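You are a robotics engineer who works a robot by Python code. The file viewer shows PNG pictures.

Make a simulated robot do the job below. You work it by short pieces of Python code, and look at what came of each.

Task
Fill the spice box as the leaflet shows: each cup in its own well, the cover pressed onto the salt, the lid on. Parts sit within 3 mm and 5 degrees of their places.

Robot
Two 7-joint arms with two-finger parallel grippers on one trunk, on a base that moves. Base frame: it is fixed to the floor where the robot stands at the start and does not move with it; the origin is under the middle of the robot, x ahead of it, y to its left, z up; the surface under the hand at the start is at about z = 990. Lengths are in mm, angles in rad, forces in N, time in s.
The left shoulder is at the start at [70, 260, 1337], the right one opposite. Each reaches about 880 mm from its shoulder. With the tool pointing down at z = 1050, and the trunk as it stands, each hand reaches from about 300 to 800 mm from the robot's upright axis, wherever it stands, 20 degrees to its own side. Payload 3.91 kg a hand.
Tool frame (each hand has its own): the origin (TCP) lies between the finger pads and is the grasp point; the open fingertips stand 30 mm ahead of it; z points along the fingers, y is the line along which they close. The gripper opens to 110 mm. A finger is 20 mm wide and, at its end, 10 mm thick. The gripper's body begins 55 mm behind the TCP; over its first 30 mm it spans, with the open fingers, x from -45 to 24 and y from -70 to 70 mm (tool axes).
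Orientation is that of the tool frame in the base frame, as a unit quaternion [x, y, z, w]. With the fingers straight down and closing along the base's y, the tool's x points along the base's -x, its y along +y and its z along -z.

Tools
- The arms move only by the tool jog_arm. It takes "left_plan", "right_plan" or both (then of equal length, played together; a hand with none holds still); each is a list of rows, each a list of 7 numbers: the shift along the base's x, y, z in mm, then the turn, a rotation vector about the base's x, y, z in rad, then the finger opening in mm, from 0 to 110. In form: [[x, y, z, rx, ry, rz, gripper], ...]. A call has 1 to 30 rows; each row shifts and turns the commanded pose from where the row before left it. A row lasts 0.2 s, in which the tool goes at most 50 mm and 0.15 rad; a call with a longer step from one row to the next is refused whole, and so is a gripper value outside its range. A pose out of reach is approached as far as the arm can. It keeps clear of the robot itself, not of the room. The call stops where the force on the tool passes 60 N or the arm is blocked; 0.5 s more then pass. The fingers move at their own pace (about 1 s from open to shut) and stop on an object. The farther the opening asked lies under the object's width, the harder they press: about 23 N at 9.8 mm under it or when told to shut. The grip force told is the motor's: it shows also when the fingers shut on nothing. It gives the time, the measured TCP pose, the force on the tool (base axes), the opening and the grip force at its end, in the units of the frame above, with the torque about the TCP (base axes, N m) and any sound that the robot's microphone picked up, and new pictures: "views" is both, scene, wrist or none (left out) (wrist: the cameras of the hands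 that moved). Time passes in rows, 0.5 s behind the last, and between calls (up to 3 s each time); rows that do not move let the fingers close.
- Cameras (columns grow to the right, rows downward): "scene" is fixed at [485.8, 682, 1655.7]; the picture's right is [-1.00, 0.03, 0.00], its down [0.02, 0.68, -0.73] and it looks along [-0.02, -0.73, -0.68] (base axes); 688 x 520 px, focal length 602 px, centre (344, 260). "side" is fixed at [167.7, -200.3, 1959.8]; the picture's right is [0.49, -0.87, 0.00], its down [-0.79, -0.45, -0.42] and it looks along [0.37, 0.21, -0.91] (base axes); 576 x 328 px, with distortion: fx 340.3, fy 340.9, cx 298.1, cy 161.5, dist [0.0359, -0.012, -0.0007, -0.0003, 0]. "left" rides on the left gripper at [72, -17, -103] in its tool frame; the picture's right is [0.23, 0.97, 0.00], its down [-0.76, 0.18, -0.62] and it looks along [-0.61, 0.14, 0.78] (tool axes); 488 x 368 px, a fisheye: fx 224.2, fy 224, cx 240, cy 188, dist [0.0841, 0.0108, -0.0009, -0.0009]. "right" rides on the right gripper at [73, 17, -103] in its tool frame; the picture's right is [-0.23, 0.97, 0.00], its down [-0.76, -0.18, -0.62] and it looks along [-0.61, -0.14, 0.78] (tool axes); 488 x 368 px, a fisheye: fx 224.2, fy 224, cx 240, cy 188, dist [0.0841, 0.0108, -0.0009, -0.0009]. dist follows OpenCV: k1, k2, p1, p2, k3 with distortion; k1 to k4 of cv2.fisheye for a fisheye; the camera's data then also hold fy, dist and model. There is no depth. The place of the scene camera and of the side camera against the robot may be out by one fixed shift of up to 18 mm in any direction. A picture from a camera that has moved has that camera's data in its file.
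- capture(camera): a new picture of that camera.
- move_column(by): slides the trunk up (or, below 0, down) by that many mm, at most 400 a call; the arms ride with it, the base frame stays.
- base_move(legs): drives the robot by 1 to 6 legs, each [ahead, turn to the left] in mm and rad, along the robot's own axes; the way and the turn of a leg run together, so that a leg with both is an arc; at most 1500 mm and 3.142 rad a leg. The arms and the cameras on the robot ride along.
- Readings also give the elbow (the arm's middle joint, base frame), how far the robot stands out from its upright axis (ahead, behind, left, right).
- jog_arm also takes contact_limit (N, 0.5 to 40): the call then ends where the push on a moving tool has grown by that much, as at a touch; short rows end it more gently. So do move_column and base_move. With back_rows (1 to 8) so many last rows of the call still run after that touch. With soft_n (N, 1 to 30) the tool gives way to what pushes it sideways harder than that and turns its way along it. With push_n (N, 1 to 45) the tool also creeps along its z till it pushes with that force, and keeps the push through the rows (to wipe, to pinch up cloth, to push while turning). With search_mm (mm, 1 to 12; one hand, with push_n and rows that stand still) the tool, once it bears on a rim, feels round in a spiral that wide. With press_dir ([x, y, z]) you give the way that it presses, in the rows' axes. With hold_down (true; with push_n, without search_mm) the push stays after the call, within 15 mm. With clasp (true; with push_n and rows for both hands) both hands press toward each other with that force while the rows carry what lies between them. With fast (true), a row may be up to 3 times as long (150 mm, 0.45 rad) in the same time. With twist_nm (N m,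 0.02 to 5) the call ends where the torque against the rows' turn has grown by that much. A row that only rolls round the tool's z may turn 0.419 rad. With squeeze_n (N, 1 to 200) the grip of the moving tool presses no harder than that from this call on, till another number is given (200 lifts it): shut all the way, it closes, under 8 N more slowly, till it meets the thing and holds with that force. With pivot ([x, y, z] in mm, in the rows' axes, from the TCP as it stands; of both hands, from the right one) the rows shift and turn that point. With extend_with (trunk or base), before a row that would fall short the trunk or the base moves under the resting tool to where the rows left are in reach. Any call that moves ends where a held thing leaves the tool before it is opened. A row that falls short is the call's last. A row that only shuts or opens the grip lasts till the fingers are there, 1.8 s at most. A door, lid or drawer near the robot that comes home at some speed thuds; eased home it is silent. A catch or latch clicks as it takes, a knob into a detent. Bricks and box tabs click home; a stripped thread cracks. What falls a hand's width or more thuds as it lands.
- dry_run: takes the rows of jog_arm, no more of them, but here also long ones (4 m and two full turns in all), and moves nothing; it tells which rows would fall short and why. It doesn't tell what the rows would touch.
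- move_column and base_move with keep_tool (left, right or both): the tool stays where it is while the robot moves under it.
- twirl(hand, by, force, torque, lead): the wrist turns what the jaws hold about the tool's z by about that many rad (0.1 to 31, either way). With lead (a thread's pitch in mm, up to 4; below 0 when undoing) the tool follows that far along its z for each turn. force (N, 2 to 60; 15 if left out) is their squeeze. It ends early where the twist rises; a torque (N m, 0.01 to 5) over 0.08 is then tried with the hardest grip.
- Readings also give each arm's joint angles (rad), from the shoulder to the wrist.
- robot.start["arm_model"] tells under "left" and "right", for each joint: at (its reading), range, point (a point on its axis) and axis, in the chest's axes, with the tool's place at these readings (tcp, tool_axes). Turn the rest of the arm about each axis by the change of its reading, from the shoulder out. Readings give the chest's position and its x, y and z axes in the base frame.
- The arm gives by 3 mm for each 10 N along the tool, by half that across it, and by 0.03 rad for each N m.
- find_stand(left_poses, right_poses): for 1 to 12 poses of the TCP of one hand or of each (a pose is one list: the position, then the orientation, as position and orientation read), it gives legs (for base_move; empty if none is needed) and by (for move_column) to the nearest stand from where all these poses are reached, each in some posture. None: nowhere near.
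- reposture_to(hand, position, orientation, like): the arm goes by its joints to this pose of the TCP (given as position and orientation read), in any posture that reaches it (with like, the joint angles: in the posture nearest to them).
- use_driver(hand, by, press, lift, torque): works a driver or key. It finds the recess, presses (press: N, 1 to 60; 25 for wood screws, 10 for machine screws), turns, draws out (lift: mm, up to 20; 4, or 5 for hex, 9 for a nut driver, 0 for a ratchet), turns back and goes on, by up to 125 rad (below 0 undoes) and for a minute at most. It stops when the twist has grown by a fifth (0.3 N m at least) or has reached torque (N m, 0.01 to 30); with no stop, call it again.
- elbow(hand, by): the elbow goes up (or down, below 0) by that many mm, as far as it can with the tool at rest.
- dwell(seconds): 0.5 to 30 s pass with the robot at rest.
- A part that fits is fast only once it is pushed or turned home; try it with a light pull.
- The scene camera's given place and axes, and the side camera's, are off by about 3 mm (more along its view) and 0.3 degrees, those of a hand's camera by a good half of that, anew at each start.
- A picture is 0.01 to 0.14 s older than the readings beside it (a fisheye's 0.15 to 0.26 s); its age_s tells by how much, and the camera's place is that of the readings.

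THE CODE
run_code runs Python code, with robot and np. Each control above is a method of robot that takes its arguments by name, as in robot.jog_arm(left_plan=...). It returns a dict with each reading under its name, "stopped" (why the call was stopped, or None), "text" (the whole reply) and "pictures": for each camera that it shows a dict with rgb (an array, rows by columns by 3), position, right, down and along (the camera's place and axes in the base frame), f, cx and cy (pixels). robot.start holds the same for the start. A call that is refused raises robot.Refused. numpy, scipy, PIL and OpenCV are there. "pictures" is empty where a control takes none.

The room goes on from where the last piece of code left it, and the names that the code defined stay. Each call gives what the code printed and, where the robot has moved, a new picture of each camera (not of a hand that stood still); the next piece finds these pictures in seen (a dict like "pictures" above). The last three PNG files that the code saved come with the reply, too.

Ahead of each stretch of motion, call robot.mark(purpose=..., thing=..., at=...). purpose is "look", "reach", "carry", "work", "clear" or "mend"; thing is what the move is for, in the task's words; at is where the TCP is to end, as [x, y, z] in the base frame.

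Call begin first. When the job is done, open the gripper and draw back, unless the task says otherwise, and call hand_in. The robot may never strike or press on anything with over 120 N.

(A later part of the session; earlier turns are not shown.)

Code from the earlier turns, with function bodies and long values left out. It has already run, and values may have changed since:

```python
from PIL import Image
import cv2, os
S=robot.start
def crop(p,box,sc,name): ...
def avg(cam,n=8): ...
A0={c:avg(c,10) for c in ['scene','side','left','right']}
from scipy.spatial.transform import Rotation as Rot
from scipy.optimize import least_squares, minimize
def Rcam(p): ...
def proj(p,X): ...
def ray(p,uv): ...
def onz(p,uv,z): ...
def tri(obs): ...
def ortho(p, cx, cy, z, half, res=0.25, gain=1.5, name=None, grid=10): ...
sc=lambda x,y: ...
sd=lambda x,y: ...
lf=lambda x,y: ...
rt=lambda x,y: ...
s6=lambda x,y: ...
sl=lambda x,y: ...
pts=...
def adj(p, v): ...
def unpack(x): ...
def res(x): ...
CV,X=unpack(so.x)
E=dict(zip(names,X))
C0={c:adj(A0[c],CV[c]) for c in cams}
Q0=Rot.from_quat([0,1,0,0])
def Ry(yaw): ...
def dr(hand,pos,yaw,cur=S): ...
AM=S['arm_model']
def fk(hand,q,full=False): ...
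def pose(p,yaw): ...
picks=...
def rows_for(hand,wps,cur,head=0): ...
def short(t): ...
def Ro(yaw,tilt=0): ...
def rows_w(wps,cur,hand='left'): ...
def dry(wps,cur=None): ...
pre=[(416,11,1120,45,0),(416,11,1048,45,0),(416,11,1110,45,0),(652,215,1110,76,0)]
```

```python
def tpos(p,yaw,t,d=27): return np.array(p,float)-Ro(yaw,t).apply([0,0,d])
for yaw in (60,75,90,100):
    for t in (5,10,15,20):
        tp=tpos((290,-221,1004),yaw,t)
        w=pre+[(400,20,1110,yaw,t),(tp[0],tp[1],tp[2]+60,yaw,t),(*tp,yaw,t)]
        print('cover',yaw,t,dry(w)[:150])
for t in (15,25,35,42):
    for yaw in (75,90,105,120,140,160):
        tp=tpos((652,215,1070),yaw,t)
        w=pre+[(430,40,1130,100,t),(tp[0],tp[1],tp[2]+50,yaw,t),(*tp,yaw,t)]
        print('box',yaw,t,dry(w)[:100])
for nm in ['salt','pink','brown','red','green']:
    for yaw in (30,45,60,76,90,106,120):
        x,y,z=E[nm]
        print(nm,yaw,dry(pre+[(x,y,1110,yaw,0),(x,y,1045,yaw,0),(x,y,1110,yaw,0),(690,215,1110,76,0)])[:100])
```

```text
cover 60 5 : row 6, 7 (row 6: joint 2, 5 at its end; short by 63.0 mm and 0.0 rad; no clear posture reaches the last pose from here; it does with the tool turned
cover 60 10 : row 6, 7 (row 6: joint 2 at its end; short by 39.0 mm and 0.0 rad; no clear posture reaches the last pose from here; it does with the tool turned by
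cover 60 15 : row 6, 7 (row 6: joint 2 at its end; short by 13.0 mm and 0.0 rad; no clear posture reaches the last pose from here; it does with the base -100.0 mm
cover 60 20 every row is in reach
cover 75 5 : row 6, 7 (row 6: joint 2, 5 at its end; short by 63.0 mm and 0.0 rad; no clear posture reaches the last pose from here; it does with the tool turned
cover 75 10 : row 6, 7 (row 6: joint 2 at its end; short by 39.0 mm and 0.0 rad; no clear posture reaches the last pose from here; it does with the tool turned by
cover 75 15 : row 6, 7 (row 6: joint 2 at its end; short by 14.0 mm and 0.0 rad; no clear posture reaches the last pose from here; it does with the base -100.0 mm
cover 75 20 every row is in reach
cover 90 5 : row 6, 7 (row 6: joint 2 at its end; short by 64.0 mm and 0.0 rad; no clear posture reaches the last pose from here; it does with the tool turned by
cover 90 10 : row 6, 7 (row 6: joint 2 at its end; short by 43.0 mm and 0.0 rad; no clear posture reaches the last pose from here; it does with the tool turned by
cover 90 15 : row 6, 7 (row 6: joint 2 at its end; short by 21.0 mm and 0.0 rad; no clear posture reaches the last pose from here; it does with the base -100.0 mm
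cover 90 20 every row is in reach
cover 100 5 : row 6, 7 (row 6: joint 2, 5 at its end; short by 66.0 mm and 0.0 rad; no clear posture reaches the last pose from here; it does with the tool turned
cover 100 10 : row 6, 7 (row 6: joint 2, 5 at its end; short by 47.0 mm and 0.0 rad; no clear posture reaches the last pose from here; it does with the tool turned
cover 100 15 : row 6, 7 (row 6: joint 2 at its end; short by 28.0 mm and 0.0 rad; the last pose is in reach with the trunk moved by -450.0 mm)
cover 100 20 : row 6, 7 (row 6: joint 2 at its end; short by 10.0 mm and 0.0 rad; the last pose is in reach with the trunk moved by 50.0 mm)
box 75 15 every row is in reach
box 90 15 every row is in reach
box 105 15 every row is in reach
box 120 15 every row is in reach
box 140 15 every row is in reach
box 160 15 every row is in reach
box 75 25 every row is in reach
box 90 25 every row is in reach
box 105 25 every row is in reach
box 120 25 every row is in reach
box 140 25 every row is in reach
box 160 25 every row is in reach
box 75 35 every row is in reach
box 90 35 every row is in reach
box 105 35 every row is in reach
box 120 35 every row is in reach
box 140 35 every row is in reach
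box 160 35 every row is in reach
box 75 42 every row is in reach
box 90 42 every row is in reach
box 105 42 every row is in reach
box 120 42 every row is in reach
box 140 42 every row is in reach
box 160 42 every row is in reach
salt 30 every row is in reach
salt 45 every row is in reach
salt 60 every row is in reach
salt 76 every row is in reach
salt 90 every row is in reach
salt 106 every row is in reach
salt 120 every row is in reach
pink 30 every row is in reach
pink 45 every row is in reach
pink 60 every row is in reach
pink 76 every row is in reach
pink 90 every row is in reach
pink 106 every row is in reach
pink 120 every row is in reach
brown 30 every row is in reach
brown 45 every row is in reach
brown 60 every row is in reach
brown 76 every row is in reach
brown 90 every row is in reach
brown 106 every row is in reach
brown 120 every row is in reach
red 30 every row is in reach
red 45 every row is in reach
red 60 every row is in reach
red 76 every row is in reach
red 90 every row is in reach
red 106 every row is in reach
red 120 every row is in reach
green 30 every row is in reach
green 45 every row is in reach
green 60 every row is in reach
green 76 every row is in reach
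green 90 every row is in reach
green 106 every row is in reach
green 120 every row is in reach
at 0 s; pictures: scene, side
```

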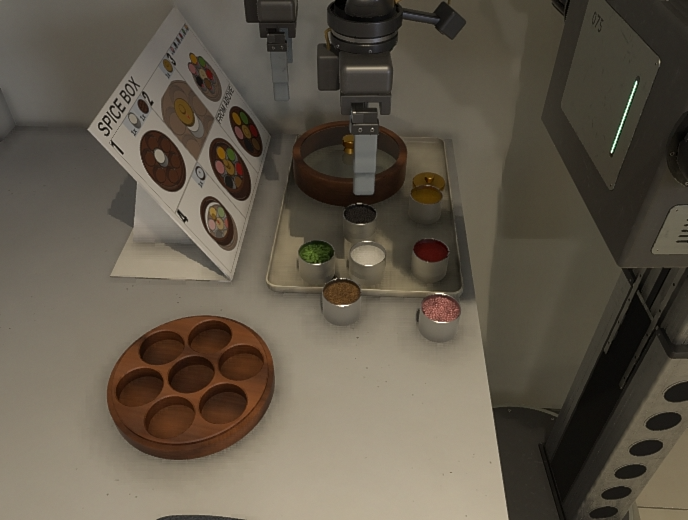

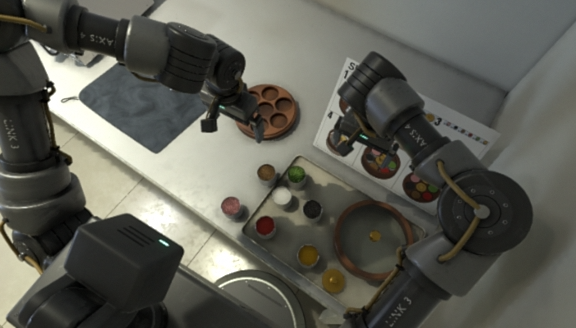

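```python
from scipy.spatial.transform import Slerp
cur=dict(S); LOG=[]
CMD={'p':np.array(S['left_position'],float),'yaw':0.,'tilt':0.,'g':110.,'R':Q0}
def plan(wps,v=42,w=0.13,rnd=25,gfrac=(0,0.8),g=None):
    # wps: (x,y,z,yaw,tilt); smooth path with rounded corners and eased speed
    Pn=[np.r_[CMD['p'],CMD['yaw'],CMD['tilt']]]+[np.array(x,float) for x in wps]
    pl=[Pn[0]]
    for i in range(1,len(Pn)-1):
        a,b,c=Pn[i-1],Pn[i],Pn[i+1]
        la=np.linalg.norm((a-b)[:3])+1e-6;lc=np.linalg.norm((c-b)[:3])+1e-6
        r=rnd[i-1] if hasattr(rnd,'__len__') else rnd
        s=b+(a-b)*min(r/la,.5);e=b+(c-b)*min(r/lc,.5)
        for t in np.linspace(0,1,12): pl.append((1-t)**2*s+2*t*(1-t)*b+t*t*e)
    pl.append(Pn[-1]);pl=np.array(pl);d=np.diff(pl,axis=0)
    c=np.maximum(np.linalg.norm(d[:,:3],axis=1)/v,np.radians(np.linalg.norm(d[:,3:],axis=1))/w)+1e-9
    s=np.r_[0,np.cumsum(c)];L=s[-1]
    for n in range(1,60):
        k=np.arange(n);pr=np.minimum(1,np.minimum(0.25*(k+1),0.25*(n-k)))
        if pr.sum()>=L:break
    u=np.cumsum(pr)/pr.sum()*L
    Pq=np.stack([np.interp(u,s,pl[:,j]) for j in range(5)],1)
    rows=[];p=CMD['p'];R=CMD['R'];g0=CMD['g'];g=g0 if g is None else g
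    for i,x in enumerate(Pq):
        R2=Ro(x[3],x[4]);gi=g if (i+1)/n>gfrac[0] else g0
        rows.append(list(map(float,[*(x[:3]-p),*(R2*R.inv()).as_rotvec(),gi])));p,R=x[:3],R2
    return rows,Pq
def yt(q):
    M=(Rot.from_quat(q)*Q0.inv()).as_euler('ZYX',degrees=True);return M
def rep(r):
    print('stop',r['stopped'],'| pos',r['left_position'],'cmd',CMD['p'],'ypr',yt(r['left_orientation']),'| F',r['left_force'],'T',r['left_wrist_torque'],'| w',r['left_gripper_width'],r['left_grip_force'],'| q',r['left_joint angles'],'chest',r['chest position'],'relb',r['right_elbow'])
    ex={k:v for k,v in r.items() if k not in S and k!='text'}
    if ex: print(ex)
def jog(rows,**kw):
    global cur
    r=robot.jog_arm(left_plan=[list(map(float,x)) for x in rows],**kw);cur=r
    for x in rows:
        CMD['p']=CMD['p']+np.array(x[:3]);CMD['R']=Rot.from_rotvec(x[3:6])*CMD['R'];CMD['g']=x[6]
    e=yt(CMD['R'].as_quat());CMD['yaw'],CMD['tilt']=e[0],e[1]
    rep(r);LOG.append((dict(CMD),{k:v for k,v in r.items() if k!='pictures'}))
    if r['stopped']: CMD['p']=np.array(r['left_position'],float)
    return r
def go(wps,**kw):
    rows,Pq=plan(wps,**kw)
    assert len(rows)<=30,len(rows)
    t=robot.dry_run(left_plan=rows)['text']
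    assert t.startswith('every row'),t
    r=jog(rows);assert not r['stopped'];return r
def mark(pu,th,at): robot.mark(purpose=pu,thing=th,at=[float(round(x,1)) for x in at[:3]])
V={'start':dict(A0,st=S)}
def snap(name,cs=('left','scene','side'),n=5):
    V[name]={c:avg(c,n) for c in cs};V[name]['st']={k:v for k,v in cur.items() if k!='pictures'};V[name]['cmd']=dict(CMD)
    if 'left' in cs:
        R=Rot.from_quat(cur['left_orientation']).as_matrix()
        print('cam in tool',R.T@(V[name]['left']['position']-cur['left_position']))
    return V[name]
mark('reach','salt cup',(416,11,1047))
go([(416,11,1085,45,0)],g=76)
v=snap('salt_h')
crop(v['left'],(0,0,488,368),3,'a.png')
```

```text
stop None | pos [415.3, 9.6, 1084.1] cmd [ 416.   11. 1085.] ypr [44.92 -0.09  0.21] | F [0.4, 0.5, -0.3] T [-0.02, 0.01, 0.02] | w 75.9 0.0 | q [2.058, -0.096, -2.159, 1.96, -0.822, 0.236, -1.934] chest [-1.0, -0.7, 1338.1] relb [384.4, -327.7, 1534.6]
{"left joints allow a turn about the tool's z of": [1.047, -5.061]}
cam in tool [  70.88  -18.46 -102.58]
at 3 s; pictures: scene, left, side, a.png
```

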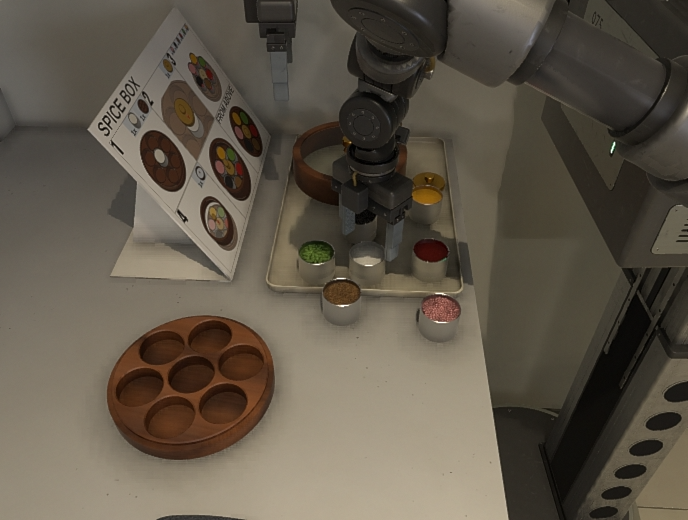

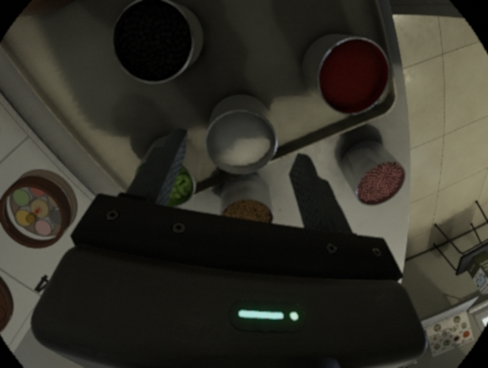

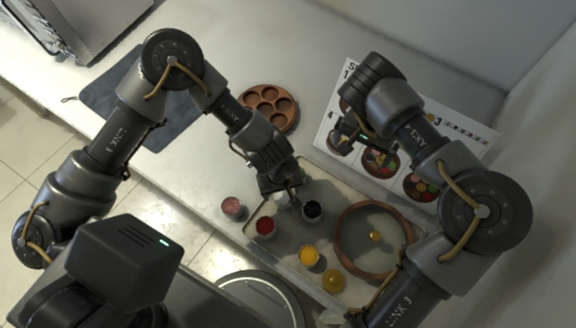

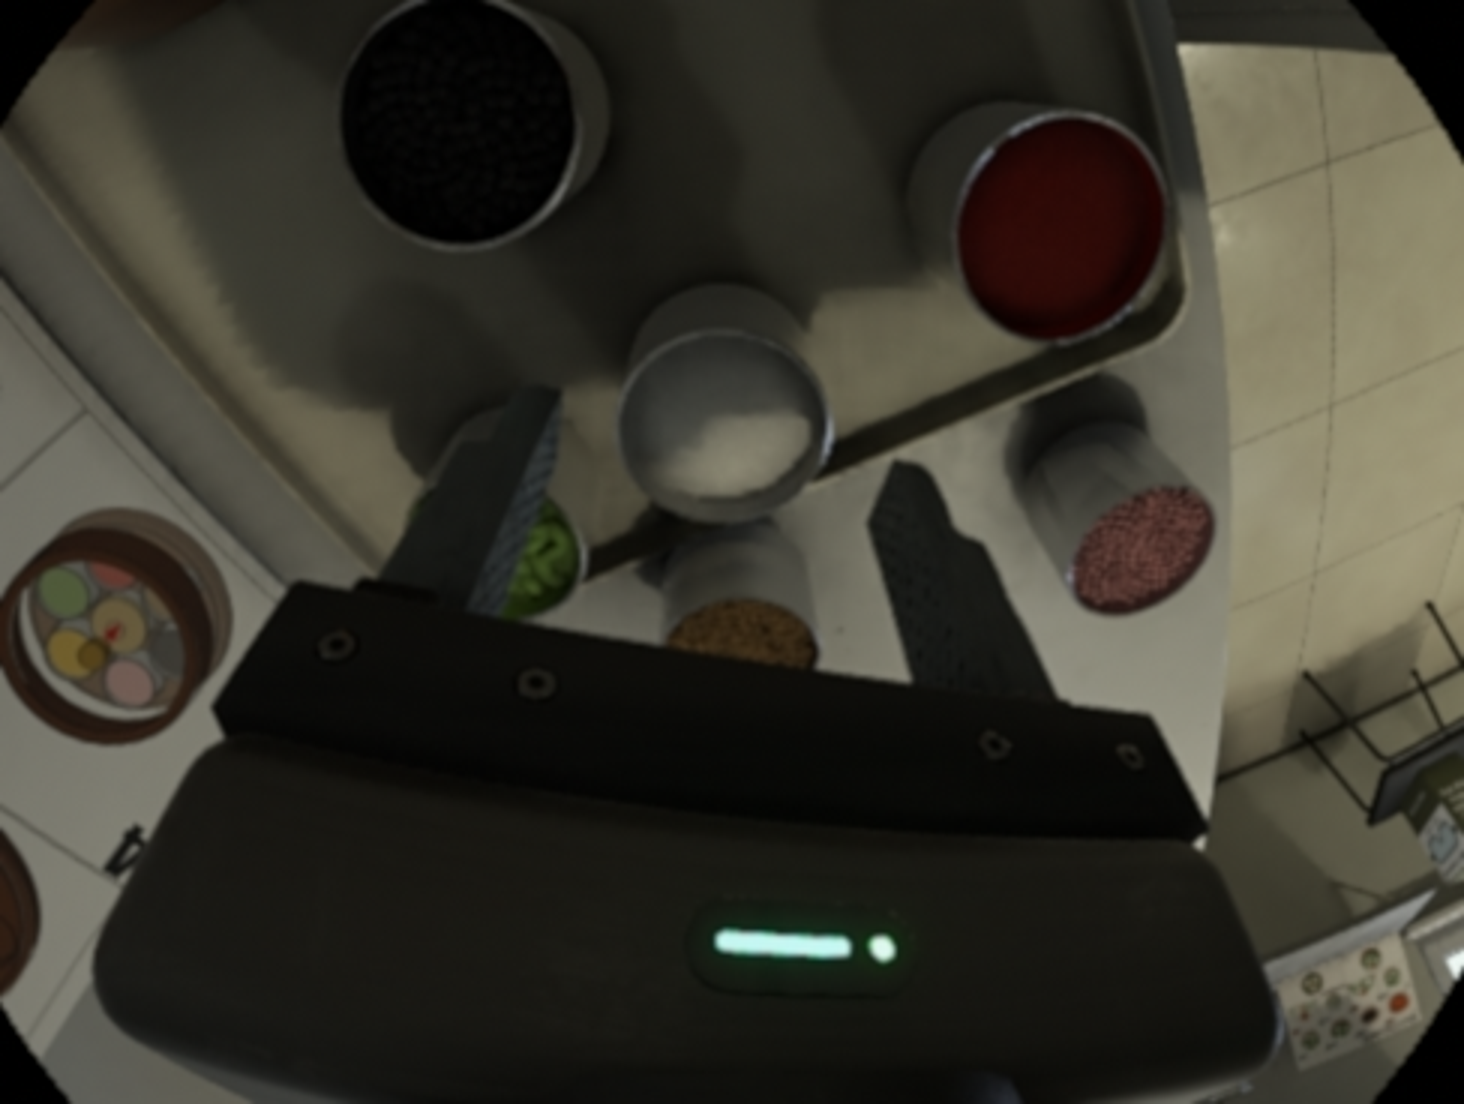

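```python
CT=np.array([72,-17,-103.])
def tcps(v):
    st=v['st'];R=Rot.from_quat(st['left_orientation']).as_matrix()
    p,Rf=fk('left',st['left_joint angles'])
    print('read',np.array(st['left_position']),'cam',v['left']['position']-R@CT,'fk',p+st['chest position'],'cmd',v.get('cmd',{}).get('p'))
    print(np.round(Rcam(v['left'])@R*1000).ravel())
tcps(V['start']);tcps(V['salt_h'])
def circ(c,r,n=90,a0=0,a1=360):
    a=np.radians(np.linspace(a0,a1,n,endpoint=False));return np.array(c,float)+r*np.stack([np.cos(a),np.sin(a),0*a],1)
def cam(vn,c): return adj(V[vn][c],CV[c])
def show(p,curves,box,s,name,gam=0.7,gain=300):
    im=np.clip((p['f32']/255)**gam*gain,0,255).astype(np.uint8)
    im=np.array(Image.fromarray(im).crop(box).resize((int((box[2]-box[0])*s),int((box[3]-box[1])*s)),Image.BICUBIC))
    for cu in curves:
        uv=(proj(p,np.atleast_2d(cu))+.5-box[:2])*s-.5
        for q in uv: cv2.circle(im,(int(round(q[0])),int(round(q[1]))),1 if len(uv)>8 else 3,(0,255,255),-1)
    if name: Image.fromarray(im).save(name)
    return im
cups=['salt','green','brown','black','pink','red','yellow']
def tips(vn):
    st=V[vn]['st'];R=Rot.from_quat(st['left_orientation']).as_matrix();w=st['left_gripper_width']/2
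    t=V[vn]['left']['position']-R@CT
    return np.array([t+R@[x,y,30] for x in(-10,10) for y in (-w-10,-w,w,w+10)])
cu=[circ(E[k],27.5) for k in cups]+[circ(E[k]-[0,0,40],27.5,30) for k in cups]
show(V['salt_h']['left'],cu+[tips('salt_h')],(100,0,420,240),4.5,'a.png');
show(cam('salt_h','scene'),cu+[tips('salt_h')],(290,170,470,345),7,'b.png');
```

```text
read [ 439.4  129.  1311.5] cam [ 437.76  129.54 1311.06] fk [ 437.69  127.79 1313.19] cmd None
[ 226.  974.    1. -760.  177. -626. -610.  140.  780.]
read [ 415.3    9.6 1084.1] cam [ 417.12    9.36 1083.67] fk [ 414.32    9.33 1085.65] cmd [ 416.   11. 1085.]
[ 226.  974.    0. -762.  177. -623. -607.  141.  782.]
at 3 s; pictures: a.png, b.png
```

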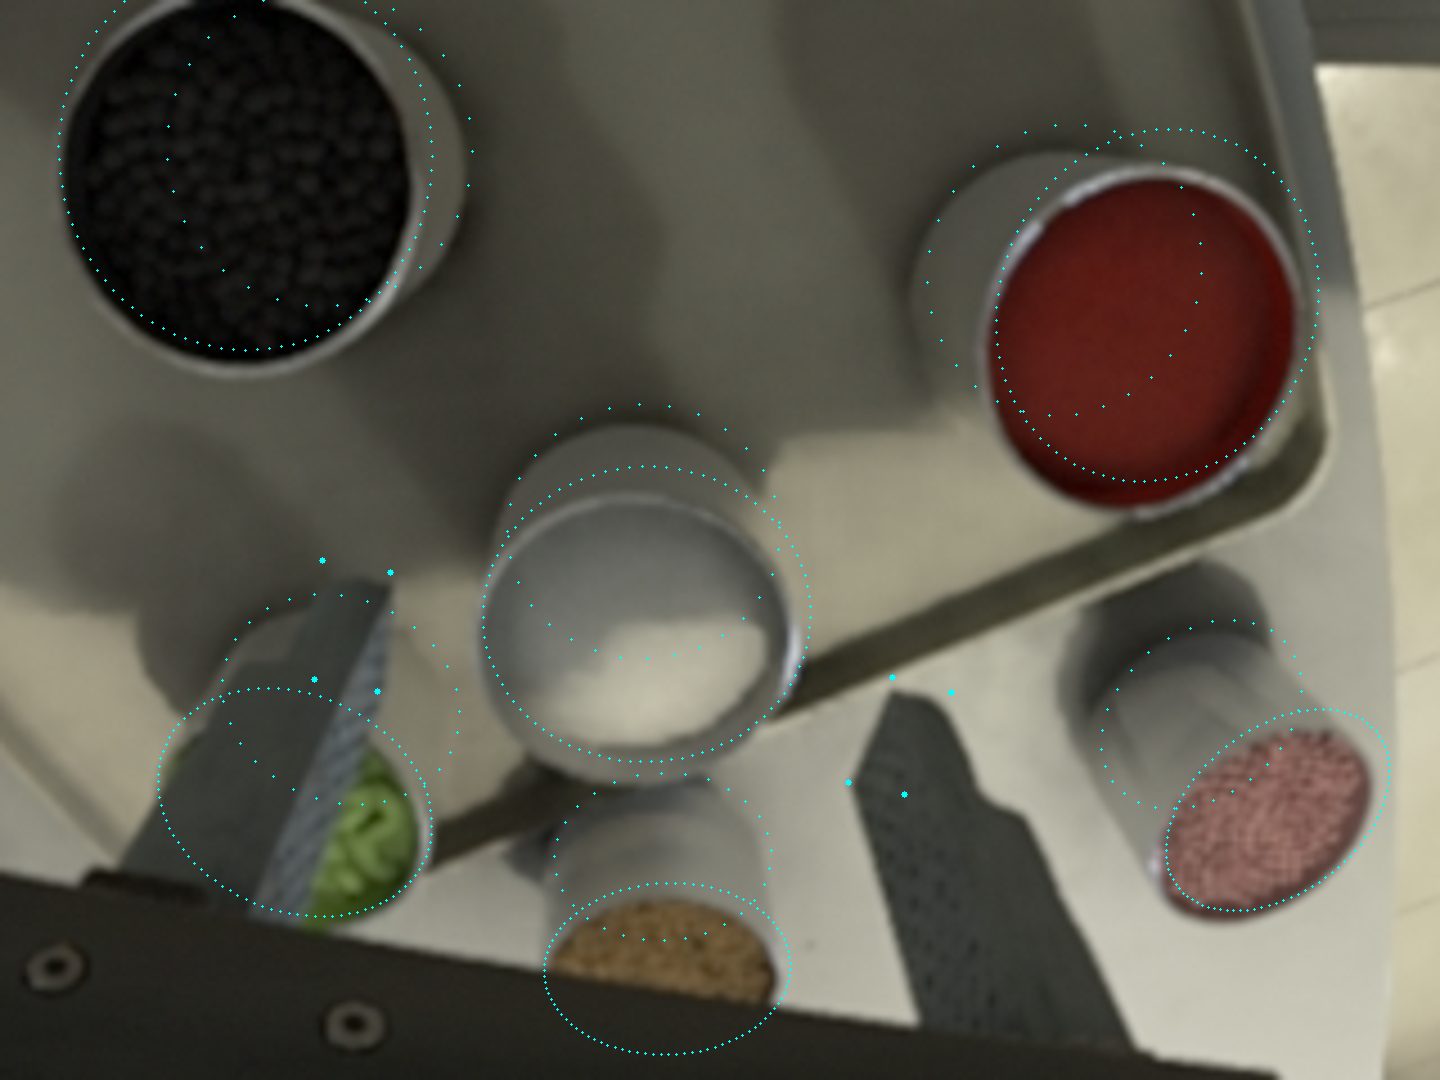

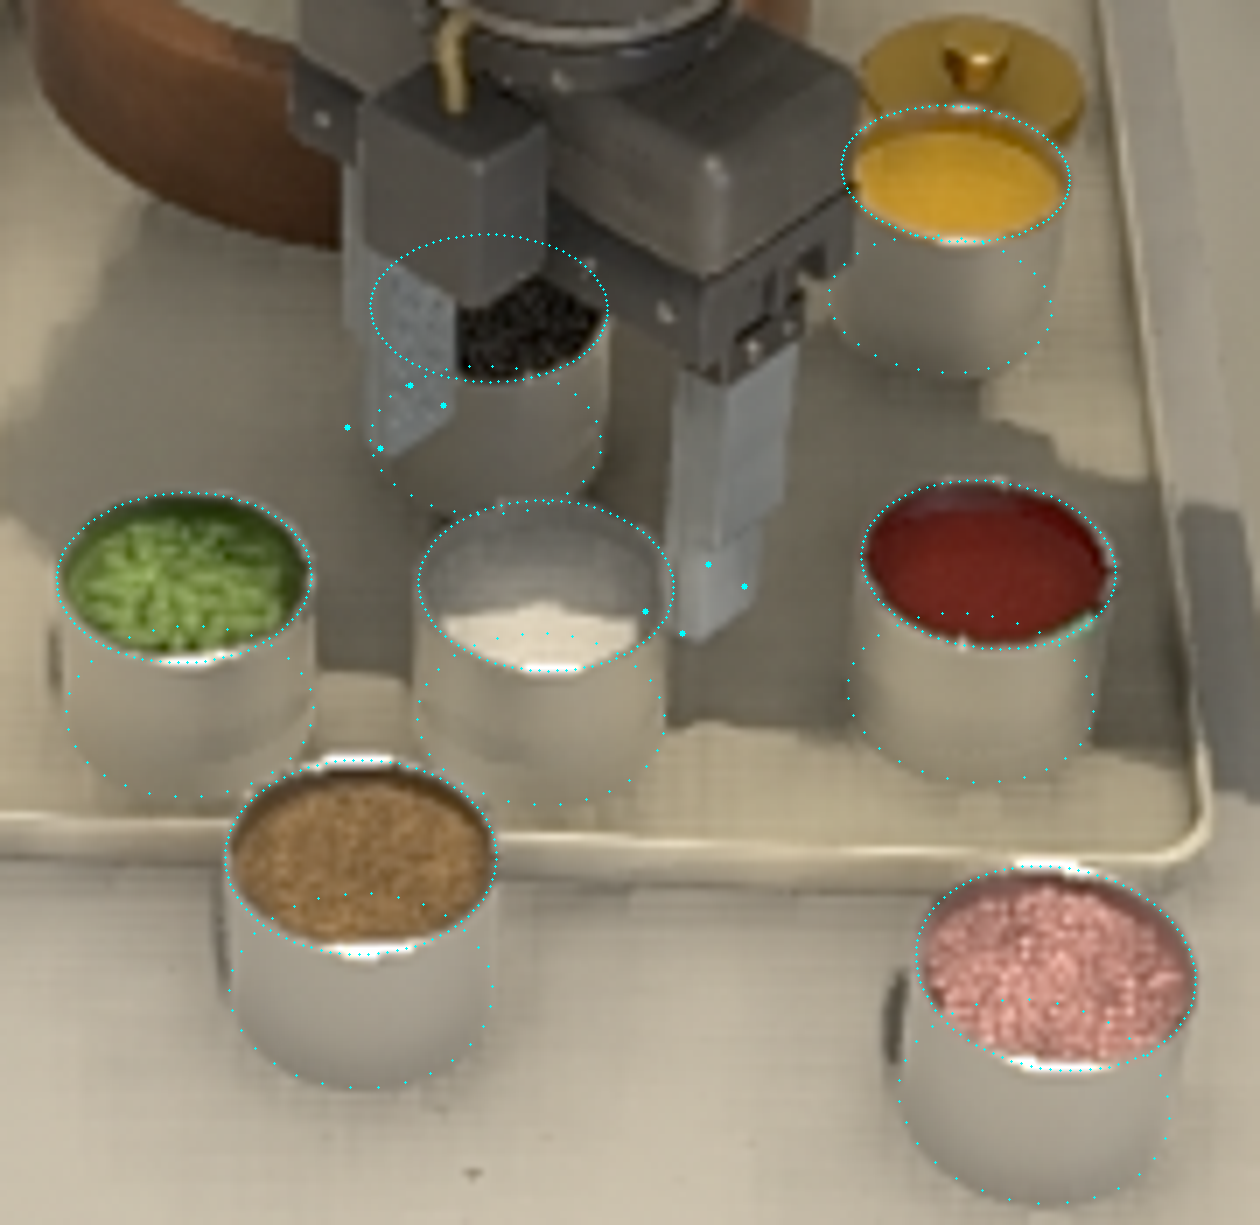

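```python
RCT=np.array([[226,974,0],[-761,177,-624],[-608,141,781]])/1000.;u_,s_,vt_=np.linalg.svd(RCT);RCT=u_@vt_
FKO=np.array([1.35,0.75,-1.6])
def tpose(st):
    p,Rf=fk('left',st['left_joint angles'])
    return np.array(st['left_position'],float),Rot.from_quat(st['left_orientation']).as_matrix()
def px(box,s,l): return (np.array(l,float)+.5)/s+np.array(box[:2])-.5
PAR={};PRI={}
def par(n,v,sig=None,mu=None):
    PAR[n]=np.atleast_1d(np.array(v,float))
    if sig is not None: PRI[n]=(PAR[n].copy() if mu is None else np.array(mu,float),np.array(sig,float))
par('shift',[-16,3,-10],10,[0,0,0])
for c in ('scene','side'): par(c,np.zeros(6),[2,2,3,.25,.25,.25])
for c in ('left','right'): par(c,np.zeros(6),[1.5,1.5,2,.2,.2,.2])
for k in E: par(k,E[k],50)
par('rc',27,0.5);par('fa',9.3,1);par('ft',9,1)
def tool(P,vn):
    p,R=tpose(V[vn]['st']);d=P.get('v_'+vn,np.zeros(6))
    return p+d[:3],Rot.from_rotvec(np.radians(d[3:])).as_matrix()@R
def camP(P,vn,c):
    p=V[vn][c]
    if c=='left':
        t,R=tool(P,vn);p=dict(p);p['position']=t+R@CT;p['right'],p['down'],p['along']=RCT@R.T
    q=adj(p,P[c])
    if c in('scene','side'): q['position']=q['position']+P['shift']
    return q
def cam(vn,c): return camP(PAR,vn,c)
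def addview(vn): par('v_'+vn,np.zeros(6),[.5,.5,.5,.1,.1,.1])
addview('start');addview('salt_h')
OBS=[];CON=[]
def cdist(p,c,r,uv,Rm=None):
    cu=circ([0,0,0],r,180)
    if Rm is not None: cu=cu@Rm.T
    q=proj(p,cu+c);i=np.argmin(((uv[:,None]-q[None])**2).sum(-1),1)
    t=q[(i+1)%180]-q[i-1];t/=np.linalg.norm(t,axis=1)[:,None];d=uv-q[i]
    return d[:,0]*t[:,1]-d[:,1]*t[:,0]
def o_pt(vn,c,fn,uv,sig=0.4,nm=''): OBS.append((vn,c,lambda P,C:(proj(C,fn(P))-uv).ravel()/sig,nm))
def o_ci(vn,c,fc,fr,uv,sig=0.6,nm=''): OBS.append((vn,c,lambda P,C:cdist(C,fc(P),fr(P),uv)/sig,nm))
def o_tool(vn,c,fn,uv,sig=0.6): 
    def f(P): t,R=tool(P,vn);return t+np.array(fn(P))@R.T
    o_pt(vn,c,f,uv,sig,'tool')
G=lambda k:(lambda P:P[k]);G1=lambda k:(lambda P:P[k][0])
for k in pts:
    for c,uv in pts[k].items(): o_pt('start',c,G(k),np.array(uv),0.4,k)
B=(100,0)
o_ci('salt_h','left',G('salt'),G1('rc'),px(B,4.5,[(640,496),(540,525),(482,610),(490,700),(560,764),(640,780),(740,745),(795,660),(770,568),(710,513)]),nm='salt')
o_ci('salt_h','left',G('black'),G1('rc'),px(B,4.5,[(245,371),(130,332),(62,200),(85,75),(330,15),(400,100),(415,200),(375,315)]),nm='black')
o_ci('salt_h','left',G('red'),G1('rc'),px(B,4.5,[(1140,172),(1030,232),(983,350),(1020,460),(1140,515),(1245,462),(1301,320),(1255,212)]),nm='red')
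o_ci('salt_h','left',G('pink'),G1('rc'),px(B,4.5,[(1155,865),(1225,923),(1373,790),(1305,727),(1200,770),(1330,875)]),1.0,nm='pink')
o_ci('salt_h','left',G('brown'),G1('rc'),px(B,4.5,[(665,894),(548,958),(780,985),(600,907),(740,920)]),1.0,nm='brown')
w=38
o_tool('salt_h','left',lambda P:[[P['fa'][0],-38,30],[P['fa'][0],38,30],[-P['fa'][0],38,30]],px(B,4.5,[(390,586),(892,689),(852,787)]))
o_tool('salt_h','scene',lambda P:[[-P['fa'][0],-38,30],[-P['fa'][0],38+P['ft'][0],30],[P['fa'][0],38+P['ft'][0],30]],px((290,170),7,[(388,457),(695,642),(756,602)]))
CON.append(lambda P:np.array([P[k][2]-P['salt'][2] for k in('green','black','red','yellow')]+[P['pink'][2]-P['brown'][2]]+[P['w%d'%i][2]-P['wc'][2] for i in range(6)])/0.1)
def solve(verbose=True):
    ks=list(PAR);ix=np.cumsum([0]+[len(PAR[k]) for k in ks])
    def un(x): return {k:x[ix[i]:ix[i+1]] for i,k in enumerate(ks)}
    def rs(x,parts=False):
        P=un(x);Cc={};o=[]
        for vn,c,f,nm in OBS:
            if (vn,c) not in Cc: Cc[vn,c]=camP(P,vn,c)
            o.append(f(P,Cc[vn,c]))
        if parts: return o
        return np.concatenate(o+[(P[k]-m)/s for k,(m,s) in PRI.items()]+[f(P) for f in CON])
    so=least_squares(rs,np.concatenate([PAR[k] for k in ks]),max_nfev=8)
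    PAR.update(un(so.x))
    sd_=un(np.sqrt(np.diag(np.linalg.inv(so.jac.T@so.jac))))
    if verbose:
        for k in ks:
            if k not in('BL','BR','TL','TR'): print(k,PAR[k],'+-',sd_[k][:3])
    print('bad',[(vn,c,nm,np.round(r,1)) for (vn,c,f,nm),r in zip(OBS,rs(so.x,True)) if np.abs(r).max()>2])
solve()
```

```text
shift [-11.82   3.35 -12.51] +- [2.39 2.52 3.1 ]
scene [ 1.5  -0.54  5.4   0.18  0.12 -0.22] +- [1.83 1.82 2.35]
side [-1.39 -2.16  0.45  0.37 -0.14  0.14] +- [1.84 1.84 2.33]
left [-0.27 -0.87 -2.93  0.15 -0.11  0.24] +- [0.41 0.44 0.64]
right [ 1.88  0.85  2.61 -0.05  0.06  0.16] +- [1.01 1.04 0.95]
salt [ 416.54   11.63 1035.95] +- [0.54 0.54 0.75]
green [ 493.89    7.51 1035.95] +- [0.68 0.68 0.75]
brown [ 457.86   87.76 1031.35] +- [0.63 0.65 0.79]
black [ 424.13  -82.93 1035.96] +- [0.58 0.64 0.75]
pink [ 322.23  120.89 1031.35] +- [0.75 0.82 0.79]
red [ 321.15    7.49 1035.95] +- [0.66 0.6  0.75]
yellow [ 309.98 -133.22 1035.95] +- [0.88 1.07 0.75]
cover [ 290.8  -218.84 1011.24] +- [0.99 1.39 1.57]
lid [ 435.24 -262.9  1066.18] +- [0.83 1.29 1.36]
wc [ 650.53  213.75 1017.48] +- [1.08 0.91 1.04]
w0 [ 589.82  196.83 1017.49] +- [0.92 0.85 1.04]
w1 [ 604.96  258.74 1017.48] +- [0.99 0.94 1.04]
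w2 [ 666.39  276.14 1017.48] +- [1.17 1.03 1.04]
w3 [ 711.68  232.31 1017.49] +- [1.27 1.01 1.04]
w4 [ 696.1   170.08 1017.48] +- [1.19 0.92 1.04]
w5 [ 635.51  153.34 1017.49] +- [1.01 0.84 1.04]
rc [26.94] +- [0.14]
fa [9.57] +- [0.26]
ft [9.78] +- [0.65]
v_start [-0.3  -0.21  0.3   0.02  0.02 -0.1 ] +- [0.45 0.45 0.47]
v_salt_h [ 0.11  0.04 -0.21 -0.02 -0.    0.05] +- [0.44 0.44 0.47]
bad [('salt_h', 'left', 'tool', array([ 2.3,  0.5, -0.8, -0.2, -1.4, -0.1]))]
at 3 s; pictures: none, as the robot has not moved
```

```python
def grip(g,n=1,**kw): return jog([[0,0,0,0,0,0,g]]*n,**kw)
def down_grip(wp,g=46,**kw):
    rows,_=plan([wp],v=30)
    rows+= [[0,0,0,0,0,0,CMD['g']],[0,0,0,0,0,0,g]]
    return jog(rows,**kw)
mark('reach','salt cup',(416.5,11.6,1050))
down_grip((417.1,12.7,1050.7,45,0))
v=snap('salt_g');addview('salt_g');tcps(v)
show(cam('salt_g','left'),[circ(PAR[k],27) for k in cups],(100,0,420,240),4.5,'a.png');
```

```text
stop None | pos [417.7, 12.6, 1049.6] cmd [ 417.1   12.7 1050.7] ypr [45.18 -0.04  0.11] | F [0.9, -0.6, -0.9] T [-0.01, -0.01, -0.02] | w 55.2 21.9 | q [1.983, -0.112, -2.199, 1.936, -0.815, 0.169, -1.944] chest [-1.0, -0.8, 1338.1] relb [384.4, -327.7, 1534.6]
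{'left_mean force': [0.15, 0.06, 0.09], 'right_mean force': [0.21, -0.17, 0.07], "left joints allow a turn about the tool's z of": [1.047, -5.061]}
cam in tool [  74.01  -16.9  -104.49]
read [ 417.7   12.6 1049.6] cam [ 416.22   11.24 1051.09] fk [ 415.7    10.85 1052.26] cmd [ 417.1   12.7 1050.7]
[ 229.  973.   -1. -760.  178. -625. -608.  144.  780.]
at 5 s; pictures: scene, left, side, a.png
```

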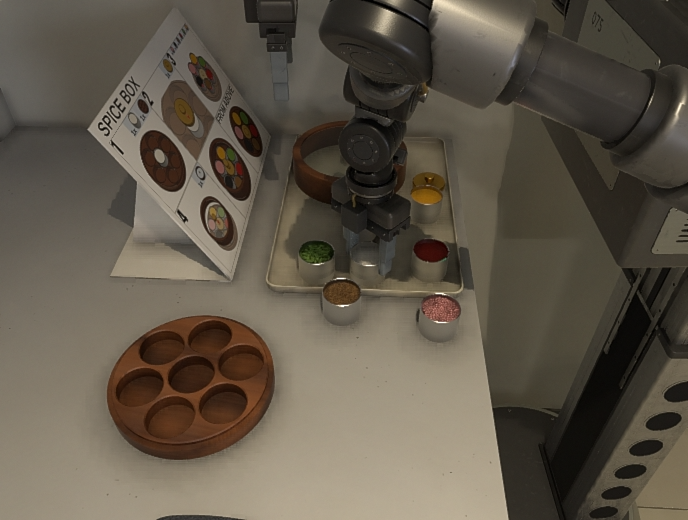

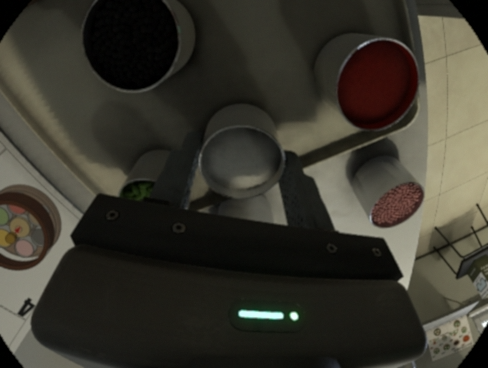

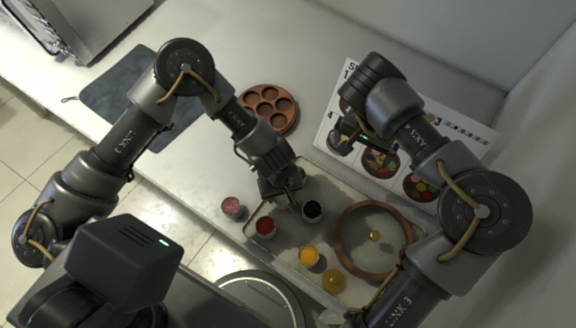

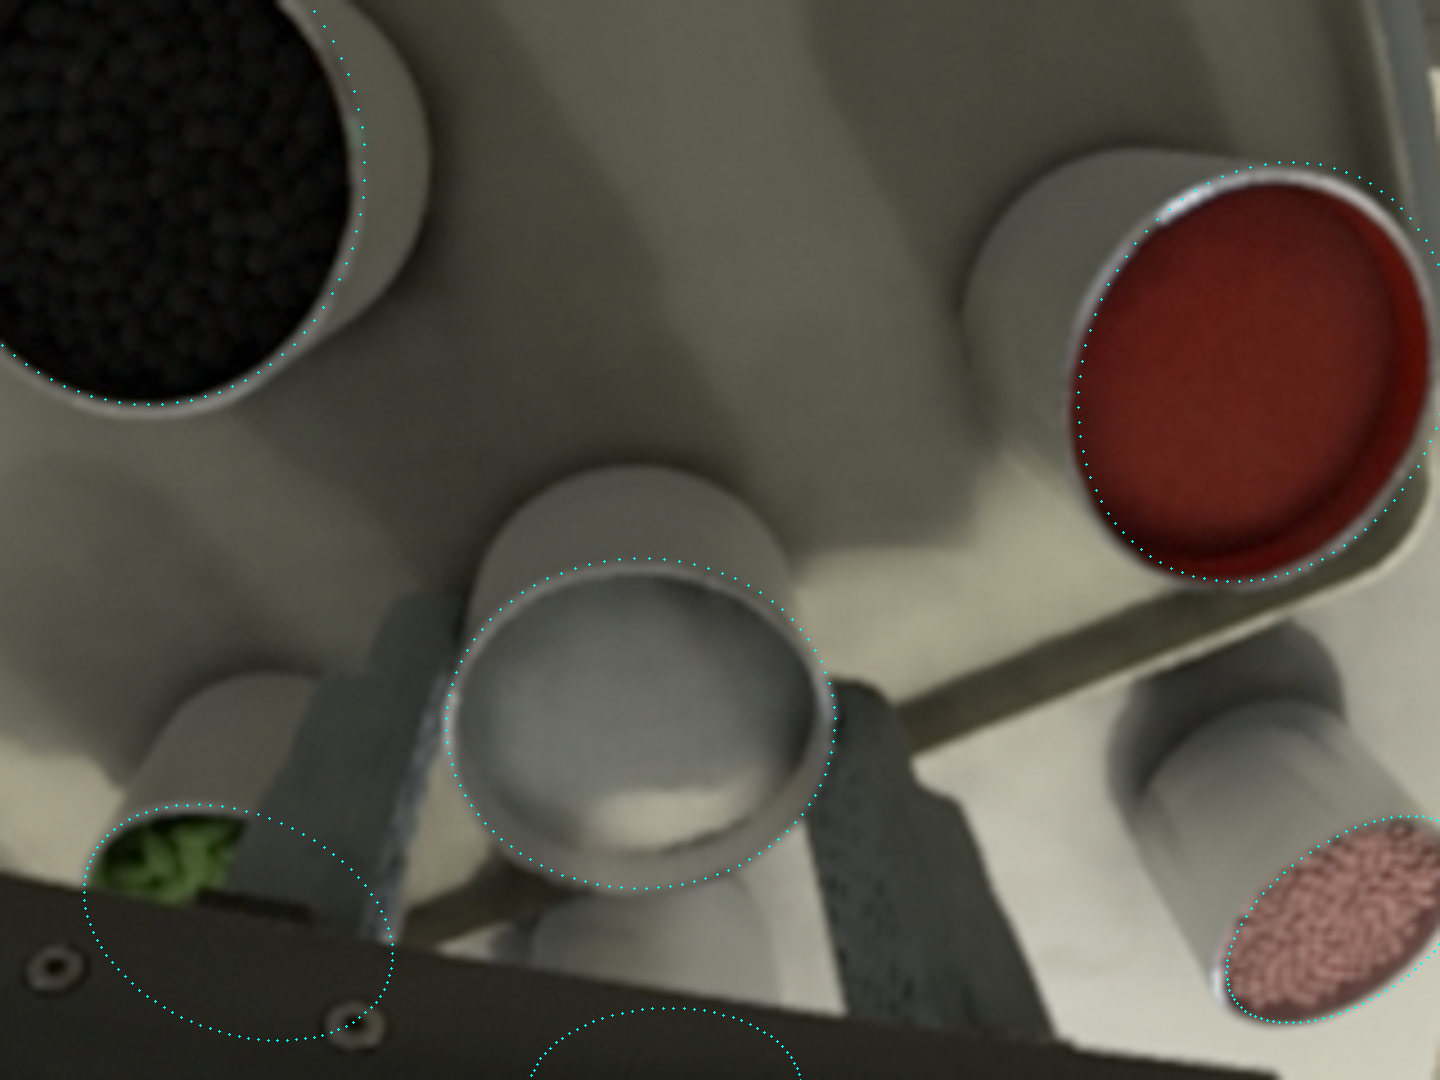

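```python
mark('carry','salt cup',(650.5,213.8,1052))
go([(417.1,12.7,1116,45,0),(650.3,213.8,1112,72,0),(650.3,213.8,1081,72,0)],rnd=[22,25])
v=snap('salt_p');addview('salt_p');tcps(v)
wells=['wc']+['w%d'%i for i in range(6)]
t,R=tool(PAR,'salt_p');held=[circ(t+R@[-.5,0,14],27),circ(t+R@[-.5,0,54],27.5,40)]
show(cam('salt_p','left'),[circ(PAR[k],29,40) for k in wells]+held,(100,0,380,230),5,'a.png');
show(cam('salt_p','scene'),[circ(PAR[k],29,40) for k in wells]+held,(95,280,290,470),6,'b.png');
```

```text
stop None | pos [651.2, 214.0, 1080.5] cmd [ 650.3  213.8 1081. ] ypr [72.02 -0.13  0.19] | F [0.0, 0.1, -0.8] T [-0.01, -0.02, 0.02] | w 55.2 21.7 | q [1.852, 0.202, -2.286, 1.141, -1.068, 0.515, -2.485] chest [-0.9, -0.5, 1338.0] relb [384.4, -327.7, 1534.6]
{"left joints allow a turn about the tool's z of": [0.698, -5.76]}
cam in tool [  73.44  -15.59 -102.92]
read [ 651.2  214.  1080.5] cam [ 649.41  213.06 1080.43] fk [ 648.72  213.13 1082.88] cmd [ 650.3  213.8 1081. ]
[ 227.  974.    0. -762.  177. -623. -607.  141.  782.]
at 8 s; pictures: scene, left, side, a.png, b.png
```

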